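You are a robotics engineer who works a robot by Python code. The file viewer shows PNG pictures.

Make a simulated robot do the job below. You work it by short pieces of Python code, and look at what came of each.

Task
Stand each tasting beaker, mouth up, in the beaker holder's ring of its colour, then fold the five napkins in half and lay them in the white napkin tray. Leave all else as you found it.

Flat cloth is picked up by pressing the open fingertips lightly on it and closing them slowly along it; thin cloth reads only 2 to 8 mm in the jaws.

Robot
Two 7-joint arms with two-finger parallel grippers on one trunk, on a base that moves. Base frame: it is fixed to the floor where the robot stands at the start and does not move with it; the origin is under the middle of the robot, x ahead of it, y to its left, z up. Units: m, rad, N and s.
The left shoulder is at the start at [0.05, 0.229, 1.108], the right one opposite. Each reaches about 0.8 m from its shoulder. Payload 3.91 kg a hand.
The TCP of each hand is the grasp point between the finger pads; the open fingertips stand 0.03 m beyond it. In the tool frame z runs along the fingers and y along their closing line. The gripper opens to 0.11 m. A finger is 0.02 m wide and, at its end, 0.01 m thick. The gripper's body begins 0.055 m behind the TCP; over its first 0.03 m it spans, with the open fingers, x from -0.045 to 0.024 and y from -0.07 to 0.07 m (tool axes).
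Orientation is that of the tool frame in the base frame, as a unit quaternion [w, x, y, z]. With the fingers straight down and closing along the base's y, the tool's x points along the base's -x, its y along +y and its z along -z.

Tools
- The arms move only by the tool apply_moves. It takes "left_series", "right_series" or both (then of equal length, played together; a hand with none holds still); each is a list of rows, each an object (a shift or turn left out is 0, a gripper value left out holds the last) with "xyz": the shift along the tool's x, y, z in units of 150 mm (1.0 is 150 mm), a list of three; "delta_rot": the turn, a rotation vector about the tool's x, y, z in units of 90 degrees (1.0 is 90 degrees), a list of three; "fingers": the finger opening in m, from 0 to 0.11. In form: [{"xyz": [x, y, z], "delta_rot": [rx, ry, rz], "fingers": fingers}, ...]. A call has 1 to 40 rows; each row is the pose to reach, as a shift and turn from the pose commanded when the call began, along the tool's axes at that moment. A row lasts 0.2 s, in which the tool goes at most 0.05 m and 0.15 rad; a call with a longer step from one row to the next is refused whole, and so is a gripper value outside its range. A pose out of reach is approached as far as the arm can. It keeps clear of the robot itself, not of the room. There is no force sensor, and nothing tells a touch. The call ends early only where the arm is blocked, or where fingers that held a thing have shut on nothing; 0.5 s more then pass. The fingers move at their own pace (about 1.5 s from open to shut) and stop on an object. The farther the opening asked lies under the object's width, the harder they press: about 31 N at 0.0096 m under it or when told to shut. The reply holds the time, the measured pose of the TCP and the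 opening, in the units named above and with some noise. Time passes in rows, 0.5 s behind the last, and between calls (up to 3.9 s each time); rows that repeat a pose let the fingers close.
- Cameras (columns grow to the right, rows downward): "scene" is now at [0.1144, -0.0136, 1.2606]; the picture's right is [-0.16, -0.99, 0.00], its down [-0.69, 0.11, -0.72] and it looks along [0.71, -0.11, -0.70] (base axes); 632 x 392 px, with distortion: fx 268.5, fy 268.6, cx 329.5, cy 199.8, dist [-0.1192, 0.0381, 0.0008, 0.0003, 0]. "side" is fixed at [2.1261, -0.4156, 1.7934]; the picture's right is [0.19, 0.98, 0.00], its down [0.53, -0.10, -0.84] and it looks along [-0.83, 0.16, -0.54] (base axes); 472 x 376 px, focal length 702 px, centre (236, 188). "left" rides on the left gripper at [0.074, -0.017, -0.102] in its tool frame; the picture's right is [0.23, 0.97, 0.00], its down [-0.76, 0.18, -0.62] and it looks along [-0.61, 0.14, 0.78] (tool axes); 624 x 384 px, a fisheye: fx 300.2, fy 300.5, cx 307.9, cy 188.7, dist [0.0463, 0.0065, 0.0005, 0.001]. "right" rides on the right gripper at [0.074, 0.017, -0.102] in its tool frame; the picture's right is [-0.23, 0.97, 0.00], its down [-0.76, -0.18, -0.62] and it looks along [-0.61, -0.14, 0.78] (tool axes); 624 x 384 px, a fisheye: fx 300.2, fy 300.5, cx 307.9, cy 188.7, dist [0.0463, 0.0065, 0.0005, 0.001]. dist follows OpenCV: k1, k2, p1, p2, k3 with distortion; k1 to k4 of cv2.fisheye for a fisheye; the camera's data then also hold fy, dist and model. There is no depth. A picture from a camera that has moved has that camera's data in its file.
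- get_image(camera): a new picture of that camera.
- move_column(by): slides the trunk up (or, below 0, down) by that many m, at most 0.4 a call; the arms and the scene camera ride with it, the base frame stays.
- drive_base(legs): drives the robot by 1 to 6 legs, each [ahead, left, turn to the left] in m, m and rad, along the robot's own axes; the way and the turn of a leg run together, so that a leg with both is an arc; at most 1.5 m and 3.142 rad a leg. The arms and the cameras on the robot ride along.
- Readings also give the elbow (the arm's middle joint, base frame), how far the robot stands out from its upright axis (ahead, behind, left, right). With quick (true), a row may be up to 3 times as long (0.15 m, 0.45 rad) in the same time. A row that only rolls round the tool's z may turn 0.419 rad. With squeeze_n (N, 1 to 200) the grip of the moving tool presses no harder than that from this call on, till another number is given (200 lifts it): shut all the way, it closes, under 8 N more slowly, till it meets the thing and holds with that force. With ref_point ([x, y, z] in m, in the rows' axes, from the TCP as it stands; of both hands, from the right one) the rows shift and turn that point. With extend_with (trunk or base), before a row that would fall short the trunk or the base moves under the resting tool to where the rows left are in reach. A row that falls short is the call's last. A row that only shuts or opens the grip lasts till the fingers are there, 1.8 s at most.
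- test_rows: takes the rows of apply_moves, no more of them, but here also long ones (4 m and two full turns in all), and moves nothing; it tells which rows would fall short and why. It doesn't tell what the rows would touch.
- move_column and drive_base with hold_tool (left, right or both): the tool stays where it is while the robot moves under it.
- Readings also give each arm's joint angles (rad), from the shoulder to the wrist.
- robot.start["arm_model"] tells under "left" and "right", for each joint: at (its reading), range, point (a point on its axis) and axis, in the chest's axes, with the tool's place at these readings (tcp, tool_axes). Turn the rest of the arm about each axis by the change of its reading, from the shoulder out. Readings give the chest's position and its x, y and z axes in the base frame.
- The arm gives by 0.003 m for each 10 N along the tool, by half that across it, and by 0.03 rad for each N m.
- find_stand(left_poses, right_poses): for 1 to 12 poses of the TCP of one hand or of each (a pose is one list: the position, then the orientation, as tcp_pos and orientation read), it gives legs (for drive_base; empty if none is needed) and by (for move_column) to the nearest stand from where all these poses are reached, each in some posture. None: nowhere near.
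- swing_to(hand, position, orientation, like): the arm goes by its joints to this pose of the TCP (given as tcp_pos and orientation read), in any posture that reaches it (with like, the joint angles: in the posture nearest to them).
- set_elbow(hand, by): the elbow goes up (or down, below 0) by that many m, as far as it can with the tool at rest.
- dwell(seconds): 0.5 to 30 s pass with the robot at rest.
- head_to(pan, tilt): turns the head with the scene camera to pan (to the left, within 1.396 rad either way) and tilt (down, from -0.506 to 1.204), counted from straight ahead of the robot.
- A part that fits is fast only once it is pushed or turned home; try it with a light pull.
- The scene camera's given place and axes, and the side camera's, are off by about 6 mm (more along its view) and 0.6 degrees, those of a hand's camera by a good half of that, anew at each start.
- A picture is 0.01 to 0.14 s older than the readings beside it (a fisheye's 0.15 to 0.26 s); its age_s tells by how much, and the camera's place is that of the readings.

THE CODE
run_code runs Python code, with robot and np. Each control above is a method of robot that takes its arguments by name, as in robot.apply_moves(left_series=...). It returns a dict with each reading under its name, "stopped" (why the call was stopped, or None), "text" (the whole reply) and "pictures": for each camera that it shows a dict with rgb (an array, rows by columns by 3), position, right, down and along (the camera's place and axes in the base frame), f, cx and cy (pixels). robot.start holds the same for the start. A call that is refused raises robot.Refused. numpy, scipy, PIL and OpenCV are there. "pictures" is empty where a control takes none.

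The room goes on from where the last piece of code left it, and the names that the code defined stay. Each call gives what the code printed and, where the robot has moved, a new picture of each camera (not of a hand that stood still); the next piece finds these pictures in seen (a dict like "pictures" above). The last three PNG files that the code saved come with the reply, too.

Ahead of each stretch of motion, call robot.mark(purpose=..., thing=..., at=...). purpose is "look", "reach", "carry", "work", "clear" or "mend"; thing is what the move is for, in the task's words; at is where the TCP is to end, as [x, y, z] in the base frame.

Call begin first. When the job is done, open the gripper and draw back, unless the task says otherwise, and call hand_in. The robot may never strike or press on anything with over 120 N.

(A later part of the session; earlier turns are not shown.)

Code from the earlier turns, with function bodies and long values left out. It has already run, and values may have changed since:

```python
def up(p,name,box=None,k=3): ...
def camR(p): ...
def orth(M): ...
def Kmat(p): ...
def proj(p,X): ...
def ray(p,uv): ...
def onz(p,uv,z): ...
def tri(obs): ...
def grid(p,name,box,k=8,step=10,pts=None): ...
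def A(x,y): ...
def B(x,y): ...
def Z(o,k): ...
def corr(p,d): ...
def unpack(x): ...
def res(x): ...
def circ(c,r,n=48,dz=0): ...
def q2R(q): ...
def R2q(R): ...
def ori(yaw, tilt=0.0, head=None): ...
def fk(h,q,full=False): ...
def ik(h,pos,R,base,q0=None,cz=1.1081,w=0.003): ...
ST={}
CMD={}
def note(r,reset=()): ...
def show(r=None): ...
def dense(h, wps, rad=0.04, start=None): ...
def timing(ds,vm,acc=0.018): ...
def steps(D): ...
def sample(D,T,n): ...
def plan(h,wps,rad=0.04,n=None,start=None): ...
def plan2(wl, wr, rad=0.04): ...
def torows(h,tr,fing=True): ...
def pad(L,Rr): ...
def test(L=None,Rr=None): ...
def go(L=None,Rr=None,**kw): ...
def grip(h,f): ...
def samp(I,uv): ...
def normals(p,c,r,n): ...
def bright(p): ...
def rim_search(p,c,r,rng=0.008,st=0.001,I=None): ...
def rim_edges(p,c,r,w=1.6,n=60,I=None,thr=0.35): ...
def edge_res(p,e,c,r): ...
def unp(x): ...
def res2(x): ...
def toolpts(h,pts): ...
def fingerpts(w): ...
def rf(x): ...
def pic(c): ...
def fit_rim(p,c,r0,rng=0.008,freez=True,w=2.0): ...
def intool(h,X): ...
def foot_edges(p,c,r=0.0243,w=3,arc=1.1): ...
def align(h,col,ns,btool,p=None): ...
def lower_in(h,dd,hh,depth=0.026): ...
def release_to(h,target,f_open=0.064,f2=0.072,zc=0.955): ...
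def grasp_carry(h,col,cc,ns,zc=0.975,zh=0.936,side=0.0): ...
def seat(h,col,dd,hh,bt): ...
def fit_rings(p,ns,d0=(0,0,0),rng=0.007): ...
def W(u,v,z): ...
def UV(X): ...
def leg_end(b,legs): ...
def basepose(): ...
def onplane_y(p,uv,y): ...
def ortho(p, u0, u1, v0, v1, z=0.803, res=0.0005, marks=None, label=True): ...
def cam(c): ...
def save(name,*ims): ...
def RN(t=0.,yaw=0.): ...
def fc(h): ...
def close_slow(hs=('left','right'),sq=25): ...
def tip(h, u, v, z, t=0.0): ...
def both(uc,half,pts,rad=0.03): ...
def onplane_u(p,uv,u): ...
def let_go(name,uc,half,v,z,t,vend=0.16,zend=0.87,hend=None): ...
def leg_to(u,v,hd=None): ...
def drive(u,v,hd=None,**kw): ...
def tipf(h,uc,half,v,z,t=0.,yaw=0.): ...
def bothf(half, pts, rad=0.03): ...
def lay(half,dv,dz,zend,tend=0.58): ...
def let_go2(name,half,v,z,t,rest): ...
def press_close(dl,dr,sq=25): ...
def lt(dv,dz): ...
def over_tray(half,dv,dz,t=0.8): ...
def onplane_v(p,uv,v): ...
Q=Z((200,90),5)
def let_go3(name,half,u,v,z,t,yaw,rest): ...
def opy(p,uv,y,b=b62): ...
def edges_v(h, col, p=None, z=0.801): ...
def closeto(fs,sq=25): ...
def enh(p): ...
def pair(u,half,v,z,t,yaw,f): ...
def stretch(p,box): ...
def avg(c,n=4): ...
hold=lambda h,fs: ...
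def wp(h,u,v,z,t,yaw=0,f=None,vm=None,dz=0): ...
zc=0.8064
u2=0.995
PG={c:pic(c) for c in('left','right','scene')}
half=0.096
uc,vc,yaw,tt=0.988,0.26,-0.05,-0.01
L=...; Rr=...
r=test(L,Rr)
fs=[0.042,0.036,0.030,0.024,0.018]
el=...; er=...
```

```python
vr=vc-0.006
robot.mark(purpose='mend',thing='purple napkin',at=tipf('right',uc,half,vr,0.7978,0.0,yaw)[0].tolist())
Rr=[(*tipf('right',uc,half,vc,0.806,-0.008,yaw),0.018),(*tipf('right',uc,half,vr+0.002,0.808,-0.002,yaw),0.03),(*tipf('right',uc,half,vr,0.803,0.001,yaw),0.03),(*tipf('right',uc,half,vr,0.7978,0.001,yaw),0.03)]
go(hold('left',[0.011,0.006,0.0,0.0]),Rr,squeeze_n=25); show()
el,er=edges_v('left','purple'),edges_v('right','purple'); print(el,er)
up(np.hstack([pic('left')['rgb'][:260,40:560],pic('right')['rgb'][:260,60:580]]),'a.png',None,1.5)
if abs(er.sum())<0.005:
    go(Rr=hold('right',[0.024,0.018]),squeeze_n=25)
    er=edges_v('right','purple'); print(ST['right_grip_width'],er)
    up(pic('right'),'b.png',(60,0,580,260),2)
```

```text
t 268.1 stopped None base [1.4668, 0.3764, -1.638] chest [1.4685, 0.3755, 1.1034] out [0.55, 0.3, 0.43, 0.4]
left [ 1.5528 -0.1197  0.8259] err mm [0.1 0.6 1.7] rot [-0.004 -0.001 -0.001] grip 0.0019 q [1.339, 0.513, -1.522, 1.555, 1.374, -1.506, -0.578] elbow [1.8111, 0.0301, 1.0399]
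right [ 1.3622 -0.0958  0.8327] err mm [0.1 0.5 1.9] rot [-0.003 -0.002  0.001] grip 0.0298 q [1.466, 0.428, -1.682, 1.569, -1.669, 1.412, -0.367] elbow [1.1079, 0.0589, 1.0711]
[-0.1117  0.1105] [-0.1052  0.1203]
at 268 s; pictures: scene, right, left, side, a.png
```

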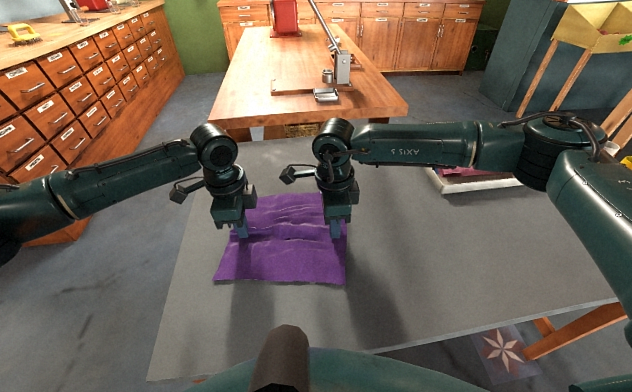

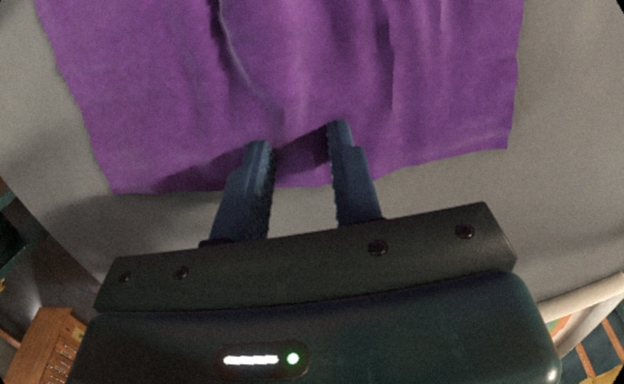

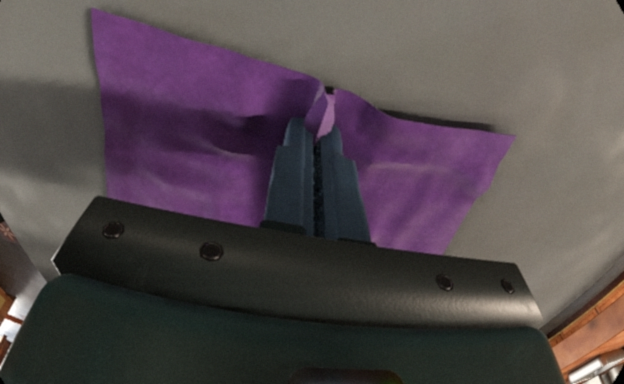

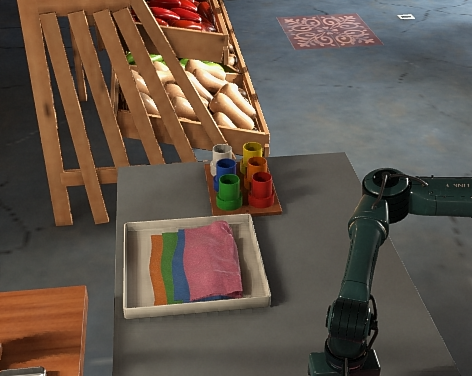

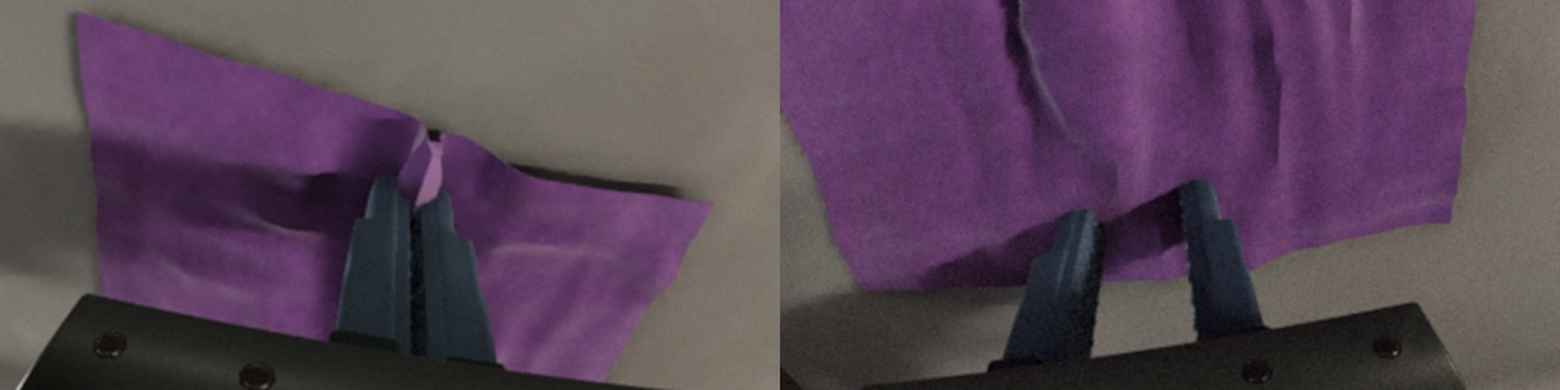

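```python
print(fc('left'),fc('right'))
save('a.png',*[ortho(enh(pic(c))|{k:v for k,v in pic(c).items() if k!='rgb'},0.83,1.15,0.1,0.42,z=0.801,marks=[fc(c)[:2]]) for c in('left','right')])
b_=(200,180,370,300); grid(stretch(avg('scene',2),b_),'c.png',b_,6,10)
```

```text
[1.0837 0.2574 0.7989] [0.8953 0.2484 0.7987]
at 268 s; pictures: a.png, c.png
```

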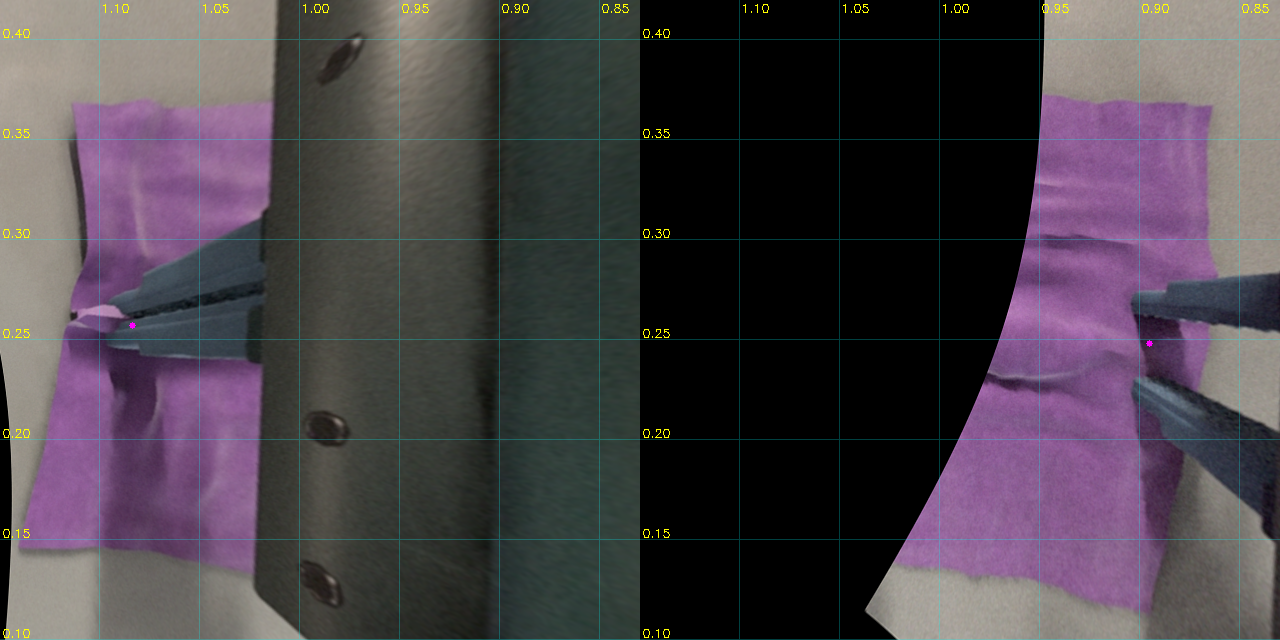

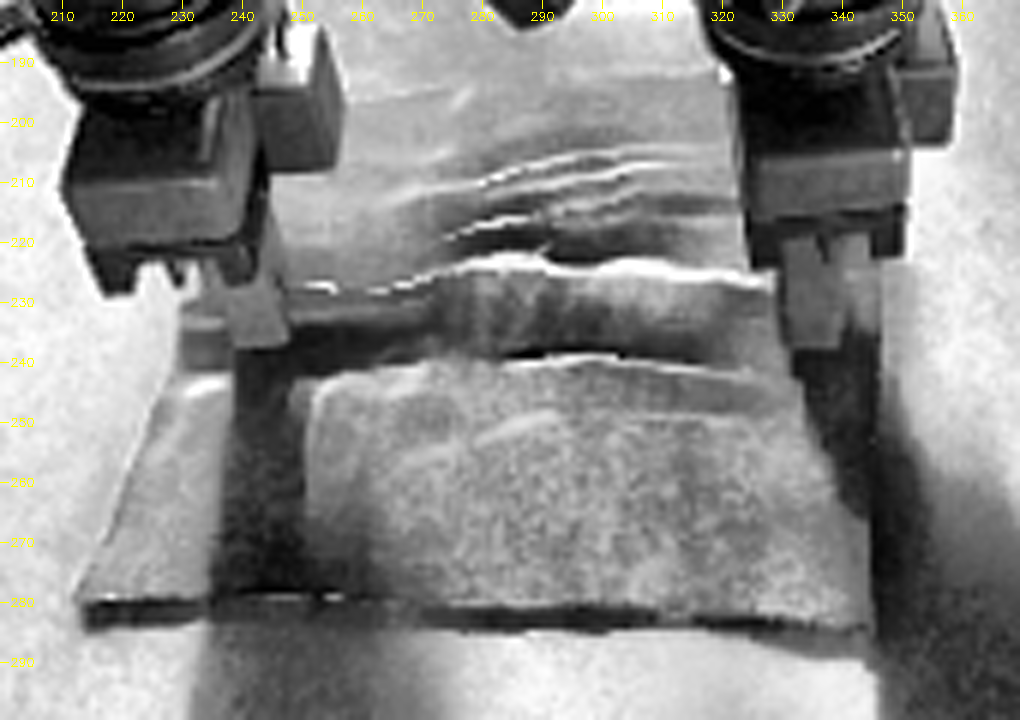

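```python
vr2=vr-0.007
def edge_d(h):
    # distance from the finger centre to the near and far edges, square to each edge, from a top-down mask
    p=pic(h); c=fc(h); res=0.0005; u0,u1=(c[0]-0.035,c[0]+0.03) if h=='left' else (c[0]+0.005,c[0]+0.06)
    im=ortho(p,u0,u1,c[1]-0.17,c[1]+0.17,z=0.801,res=res,label=False).astype(float)
    m=((im[...,0]+im[...,2])/2-im[...,1])/(im.mean(2)+10)>0.2; out=[]
    vs=c[1]+0.17-np.arange(m.shape[0])*res; us=u1-np.arange(m.shape[1])*res
    for sg in(-1,1):
        pts=[(us[j],(vs[m[:,j]].max() if sg>0 else vs[m[:,j]].min())) for j in range(m.shape[1]) if m[:,j].any()]
        pts=np.array([q for q in pts if abs(q[1]-c[1])>0.08]); k,b=np.polyfit(pts[:,0]-c[0],pts[:,1]-c[1],1); out.append(b/np.hypot(1,k))
    return np.round(out,4)
print(edge_d('right'),edge_d('left'))
robot.mark(purpose='mend',thing='purple napkin',at=tipf('right',uc,half,vr2,0.7978,0.0,yaw)[0].tolist())
go(Rr=[(*tipf('right',uc,half,vr,0.805,0.001,yaw),0.03),(*tipf('right',uc,half,vr2,0.805,0.001,yaw),0.034),(*tipf('right',uc,half,vr2,0.7976,0.001,yaw),0.034)]); show()
er=edge_d('right'); print(er)
if abs(er.sum())<0.006:
    go(Rr=hold('right',[0.028,0.022,0.016]),squeeze_n=25)
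    er=edge_d('right'); print(ST['right_grip_width'],er)
up(pic('right'),'b.png',(60,0,580,260),2)
```

```text
[-0.1303  0.1232] [-0.112   0.1103]
t 269.2 stopped None base [1.4668, 0.3764, -1.638] chest [1.4685, 0.3756, 1.1034] out [0.55, 0.3, 0.43, 0.4]
left [ 1.5528 -0.1198  0.8259] err mm [0.1 0.5 1.7] rot [-0.004 -0.001 -0.001] grip 0.0019 q [1.339, 0.513, -1.522, 1.555, 1.374, -1.506, -0.578] elbow [1.8111, 0.0301, 1.0399]
right [ 1.3625 -0.0887  0.8327] err mm [-0.   0.7  2.1] rot [-0.005 -0.004  0.001] grip 0.0338 q [1.464, 0.438, -1.684, 1.602, -1.676, 1.412, -0.346] elbow [1.1049, 0.0601, 1.0709]
[-0.1244  0.1319]
at 269 s; pictures: scene, right, side, b.png
```

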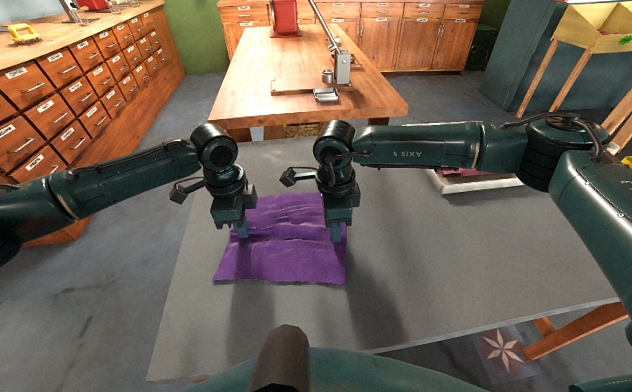

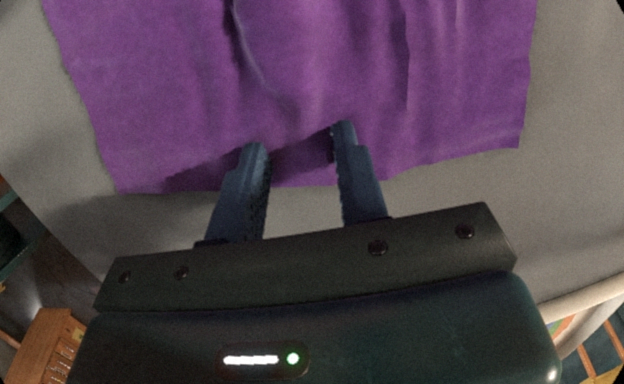

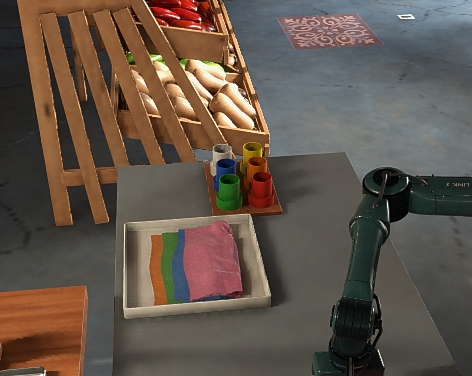

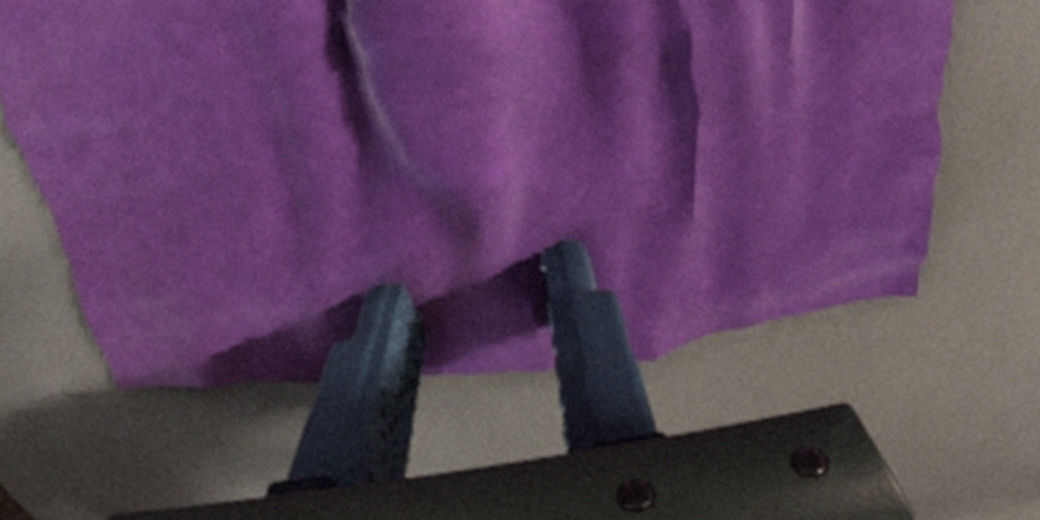

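```python
robot.mark(purpose='work',thing='purple napkin',at=CMD['right'][0].tolist())
go(Rr=hold('right',[0.028,0.022,0.016]),squeeze_n=25)
er=edge_d('right'); print(ST['right_grip_width'],er)
p=pic('right'); up(p,'b.png',(60,0,580,260),2)
save('a.png',ortho(p|enh(p),0.83,1.0,0.1,0.42,z=0.801,marks=[fc('right')[:2]]))
```

```text
0.0162 [-0.1167  0.1245]
at 275 s; pictures: scene, right, side, b.png, a.png
```

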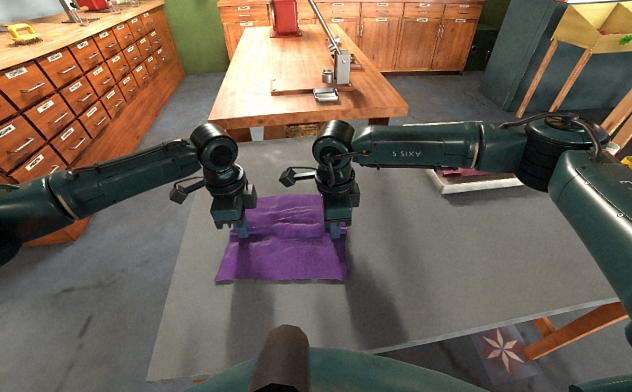

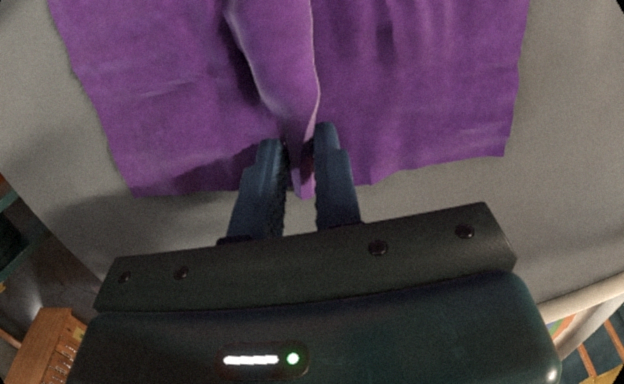

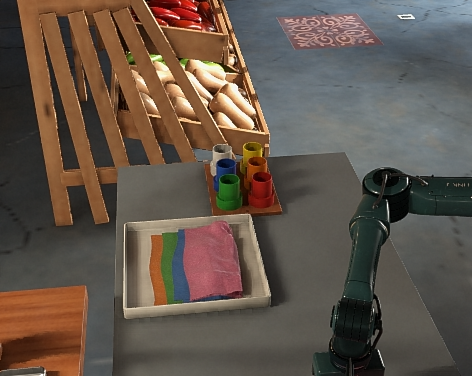

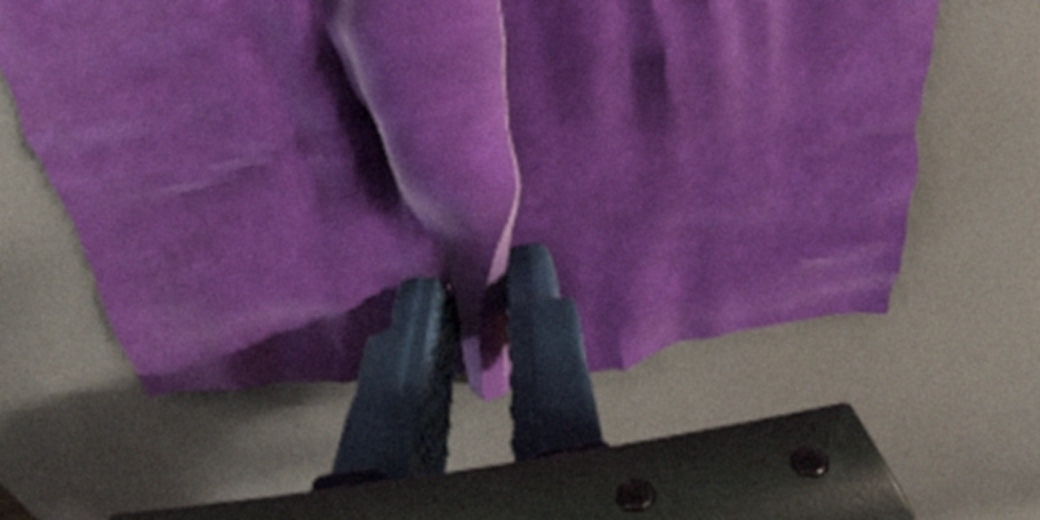

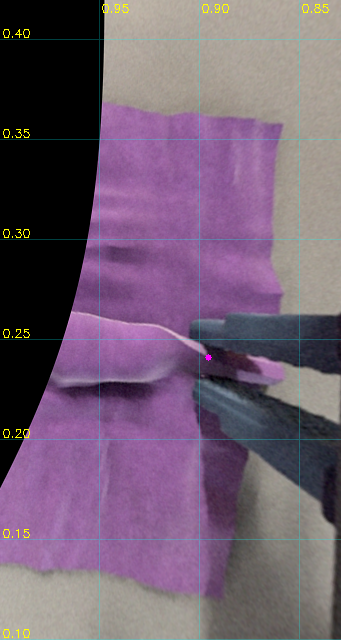

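```python
go(Rr=hold('right',[0.011,0.006,0.0]),squeeze_n=25)
er=edge_d('right'); print(ST['right_grip_width'],er)
p=pic('right'); save('a.png',ortho(p|enh(p),0.83,1.0,0.1,0.42,z=0.801,marks=[fc('right')[:2]]))
if abs(er.sum())<0.012 and ST['right_grip_width']>0.001:
    half=0.0963
    L,Rr=bothf(half,[(uc,0.2535,0.90,0,-0.07,None,0.022),(0.975,0.24,0.968,0.1,0,None,0.024)])
    robot.mark(purpose='work',thing='purple napkin',at=L[-1][0].tolist())
    go(L,Rr); show()
    up(pic('scene'),'b.png',(190,130,410,270),5); up(pic('left'),'c.png',(220,0,420,200),3)
```

```text
0.0019 [-0.1112  0.1171]
t 279.1 stopped None base [1.4668, 0.3764, -1.638] chest [1.4685, 0.375, 1.1035] out [0.51, 0.3, 0.44, 0.42]
left [ 1.5423 -0.0911  0.9965] err mm [0.4 0.4 0.6] rot [ 0.004 -0.001  0.001] grip 0.0019 q [1.606, 0.539, -1.356, 1.759, 1.553, -1.763, -0.358] elbow [1.8189, 0.0259, 1.117]
right [ 1.3497 -0.083   1.0019] err mm [0.3 0.4 1. ] rot [0.004 0.001 0.003] grip 0.0019 q [1.759, 0.51, -1.534, 1.716, -1.48, 1.641, -0.361] elbow [1.0861, 0.0731, 1.1569]
at 280 s; pictures: scene, right, left, side, a.png, b.png, c.png
```

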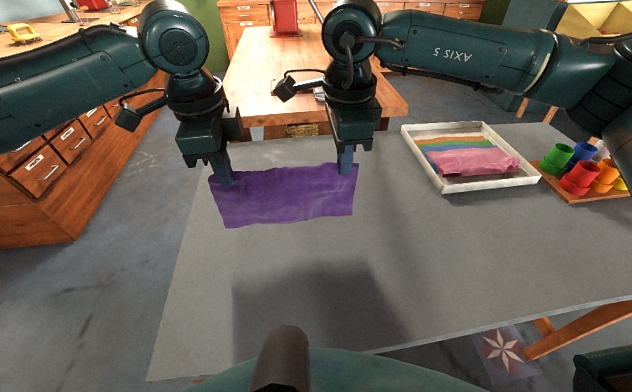

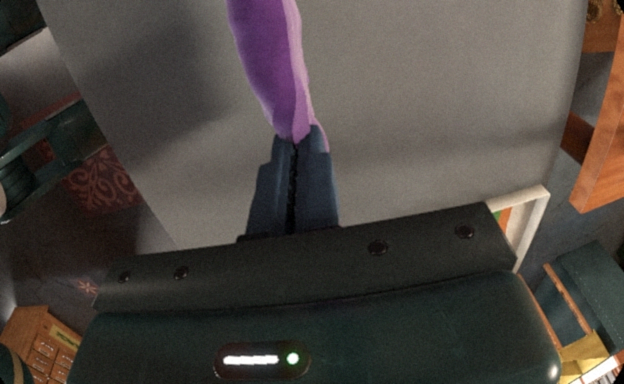

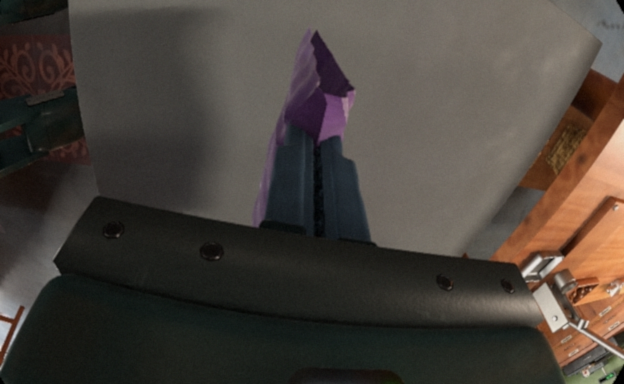

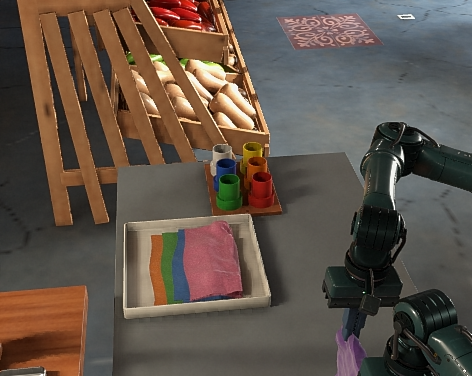

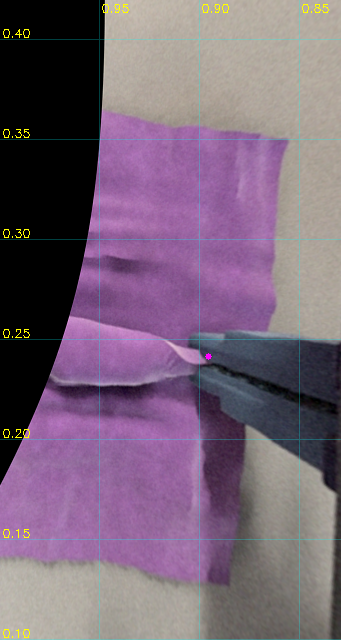

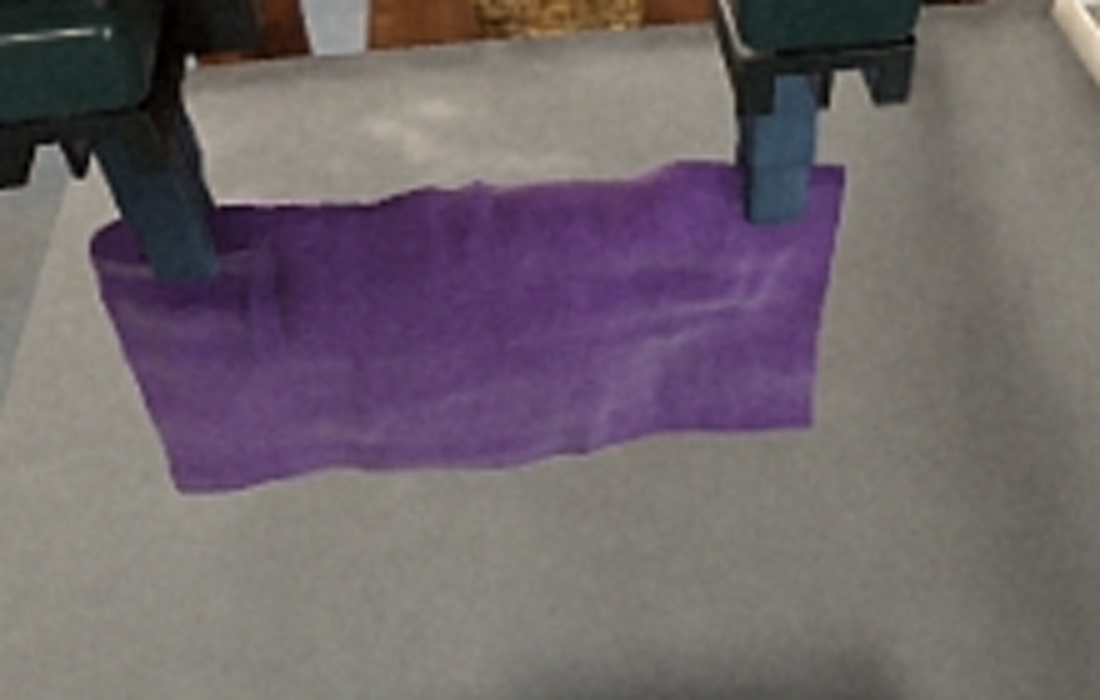

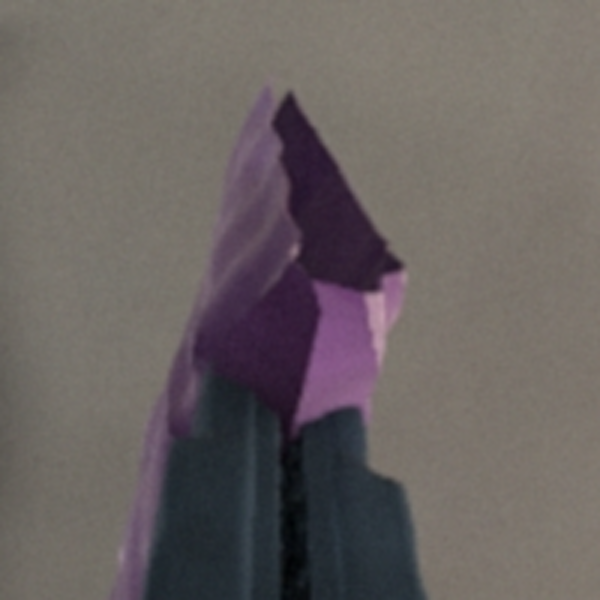

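```python
UT=0.46
robot.mark(purpose='carry',thing='purple napkin',at=tipf('left',UT,half,0.472,0.84,0.6)[0].tolist())
drive(0.458,-0.175); print(fc('left'),fc('right'))
over_tray(half,0.0,0.016,0.85)
up(pic('side'),'a.png',(100,130,280,330),4); up(pic('scene'),'b.png',(200,90,400,240),5)
```

```text
leg [ 0.053 -0.511  0.   ] now [ 0.4536 -0.1766] heading err -0.0049 None
[0.5537 0.2846 0.9689] [0.3646 0.2905 0.9674]
12 rows: every row is in reach
t 287.7 stopped None base [0.9509, 0.3575, -1.639] chest [0.9517, 0.356, 1.1032] out [0.78, 0.3, 0.34, 0.32]
left [ 1.0068 -0.3936  0.9635] err mm [-0.   0.3 -0.3] rot [-0.002  0.002 -0.006] grip 0.0019 q [1.513, 0.23, -1.501, 0.916, 0.871, -0.956, -0.686] elbow [1.2069, -0.0179, 1.087]
right [ 0.8152 -0.3859  0.9685] err mm [ 0.9 -0.2 -0.3] rot [ 0.004 -0.002  0.005] grip 0.0019 q [1.588, 0.155, -1.651, 0.826, -2.131, 0.899, -0.675] elbow [0.67, 0.0151, 1.1071]
at 288 s; pictures: scene, right, left, side, a.png, b.png
```

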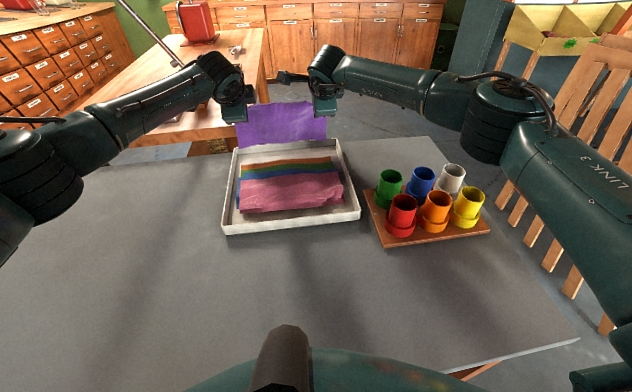

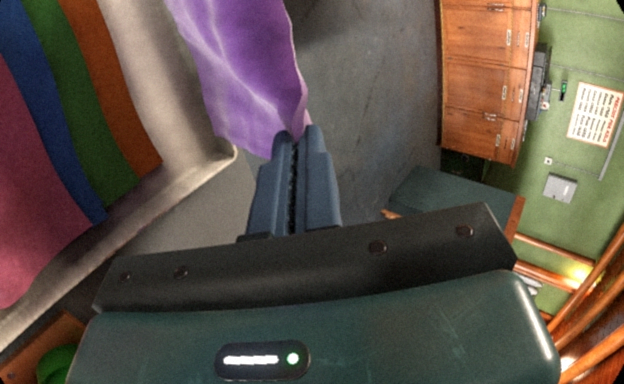

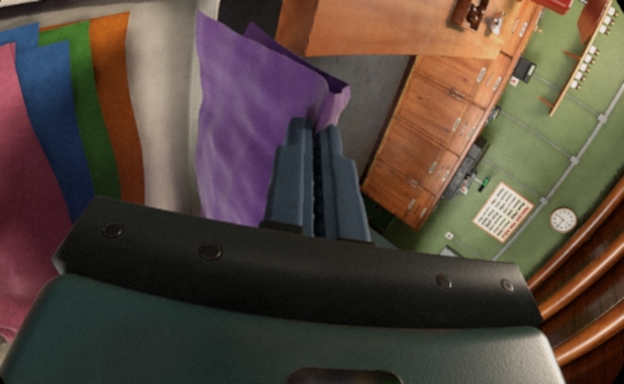

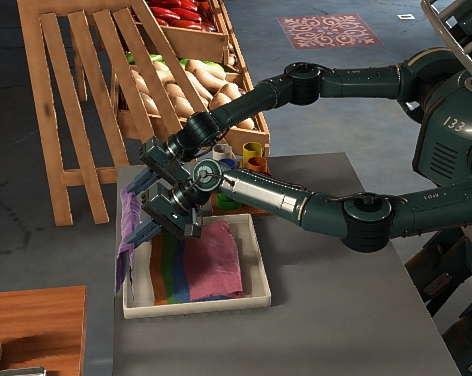

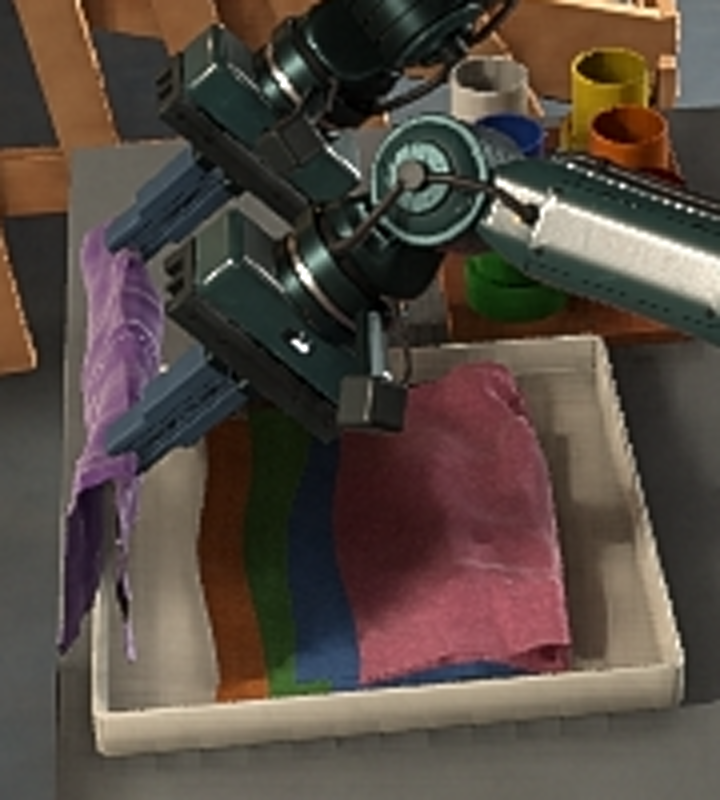

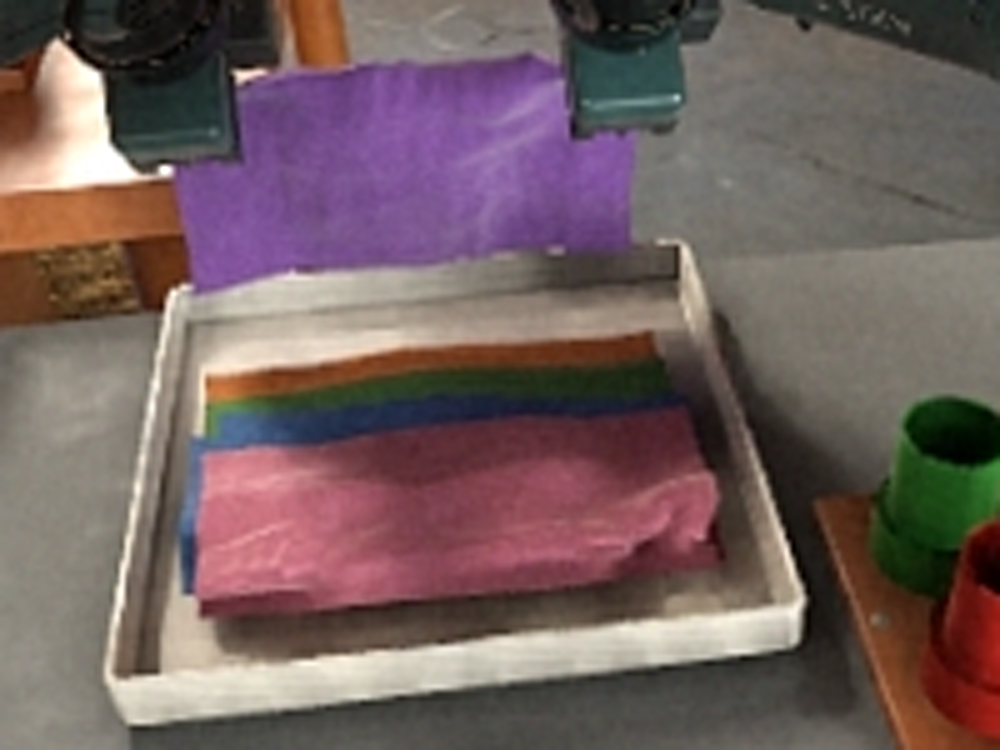

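```python
sc=pic('scene')
c1=onplane_v(sc,[Q(193,293),Q(630,250)],0.60)
tr_=UV(onz(sc,[Q(170,288),Q(686,241),Q(107,680),Q(805,602)],0.828)); print(c1,tr_)
UT=float(np.clip(UT+tr_[:,0].mean()-c1[:,0].mean(),0.452,0.47)); print(UT)
L,Rr=bothf(half,[(UT,0.574,0.938,0.8,0,None,0.012),(UT,0.562,0.912,0.78,0,None,0.012),(UT,0.53,0.884,0.72,0,None,0.015),(UT,0.494,0.857,0.66,0,None,0.015),(UT,0.461,0.841,0.6,0,None,0.012)],rad=0.02)
r=test(L,Rr); assert 'every row' in r['text']
robot.mark(purpose='carry',thing='purple napkin',at=L[-1][0].tolist())
go(L,Rr); show()
sd=pic('side'); up(sd,'a.png',(100,160,300,330),5); pl=pic('left'); grid(pl,'b.png',(270,40,470,180),5,10)
```

```text
[[0.5921 0.6    0.8337]
 [0.3432 0.6    0.8356]] [[0.6081 0.6166 0.828 ]
 [0.3072 0.6168 0.828 ]
 [0.606  0.3217 0.828 ]
 [0.3082 0.3207 0.828 ]]
0.452
14 rows: every row is in reach
t 291.7 stopped None base [0.9509, 0.3575, -1.639] chest [0.9517, 0.356, 1.1035] out [0.65, 0.3, 0.4, 0.4]
left [ 1.0076 -0.2651  0.863 ] err mm [ 0.7  0.1 -0.8] rot [ 0.001  0.003 -0.001] grip 0.0019 q [1.381, 0.435, -1.557, 1.445, 0.867, -1.192, -0.422] elbow [1.2698, -0.0012, 1.049]
right [ 0.8145 -0.2568  0.8685] err mm [ 0.1  0.3 -0.3] rot [ 0.005 -0.002 -0.003] grip 0.0019 q [1.513, 0.412, -1.733, 1.419, -2.157, 1.103, -0.37] elbow [0.5938, 0.0381, 1.0829]
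at 292 s; pictures: scene, right, left, side, a.png, b.png
```

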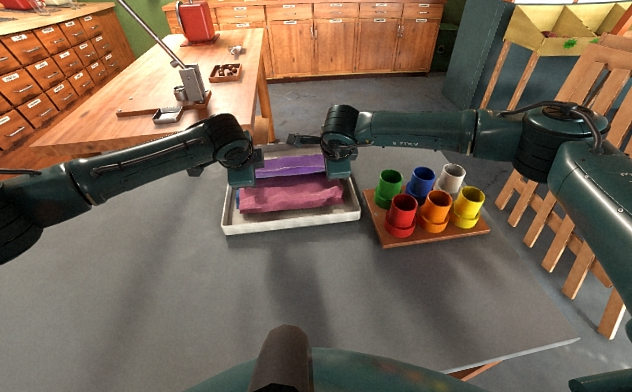

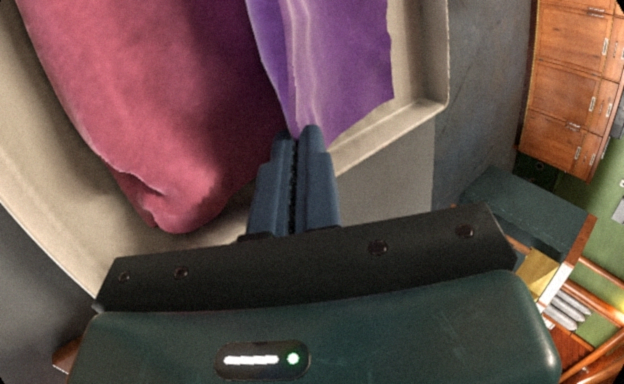

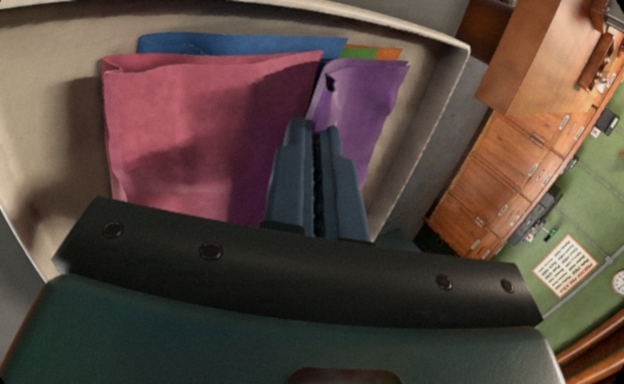

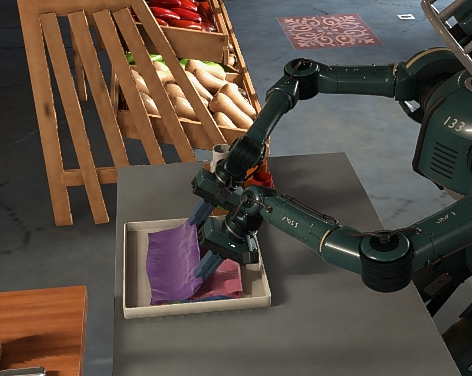

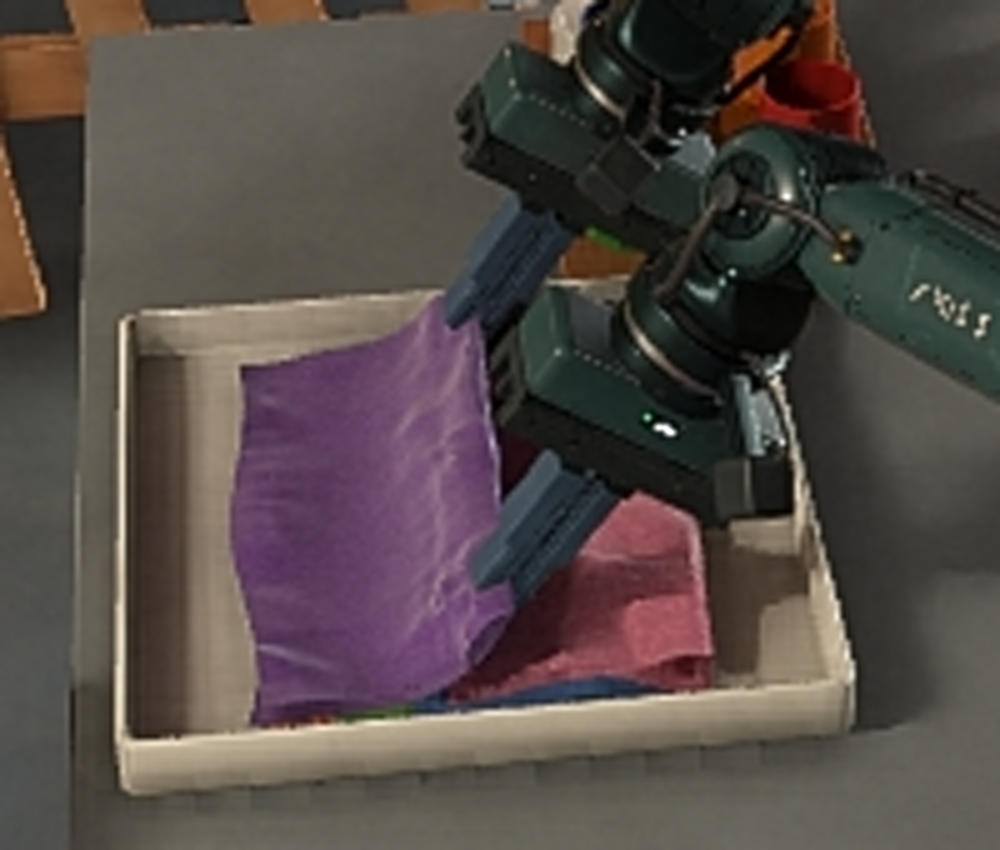

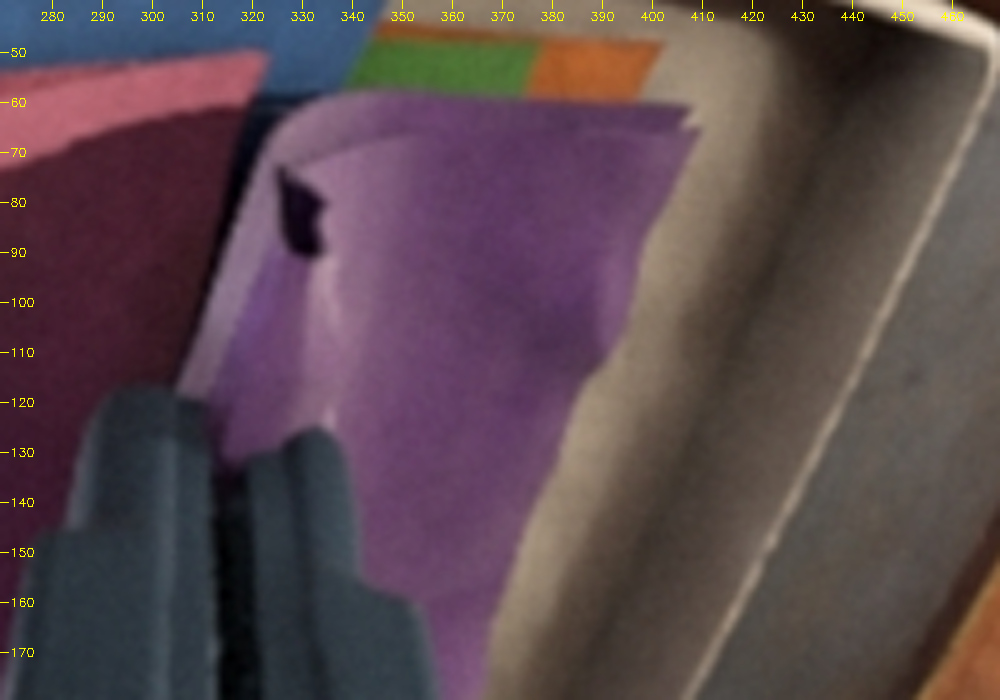

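```python
v,z,t=0.461,0.841,0.6
robot.mark(purpose='clear',thing='purple napkin',at=tipf('left',0.46,0.22,0.17,0.97)[0].tolist())
a,b=[tipf(h,UT,half,v,z+0.003,t) for h in('left','right')]
go([(*a,0.024)],[(*b,0.024)]); print(ST['left_grip_width'],ST['right_grip_width'])
ws=[[(*tipf(h,UT,half,v-0.028,z+0.045,t),0.03,0.014),(*tipf(h,0.455,0.11,0.35,0.94,0.4),0.06,0.035),(*tipf(h,0.46,0.22,0.17,0.975,0),0.11,0.042)] for h in('left','right')]
L,Rr=plan2(*ws,rad=0.04)
r=test(L,Rr); assert 'every row' in r['text']
go(L,Rr); show()
sd=pic('side'); sc=pic('scene'); up(sd,'a.png',(100,130,320,330),5)
save('b.png',ortho(sd,0.28,0.66,0.28,0.66,z=0.82),ortho(sc,0.28,0.66,0.28,0.66,z=0.82))
up(sc,'c.png',(200,120,510,260),4)
```

```text
0.0237 0.0239
13 rows: every row is in reach
t 295.5 stopped None base [0.9509, 0.3575, -1.639] chest [0.9516, 0.3558, 1.1034] out [0.42, 0.3, 0.56, 0.54]
left [1.1562 0.001  1.0029] err mm [ 0.6  1.  -0.1] rot [-0.004  0.002 -0.001] grip 0.1077 q [1.602, 1.066, -1.267, 2.236, 1.789, -1.817, -0.368] elbow [1.4271, 0.1069, 1.115]
right [0.717  0.0239 1.008 ] err mm [0.8 0.2 0. ] rot [-0.002  0.     0.001] grip 0.1077 q [1.826, 1.016, -1.511, 2.203, -1.299, 1.712, -0.367] elbow [0.4559, 0.165, 1.15]
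at 295 s; pictures: scene, right, left, side, a.png, b.png, c.png
```

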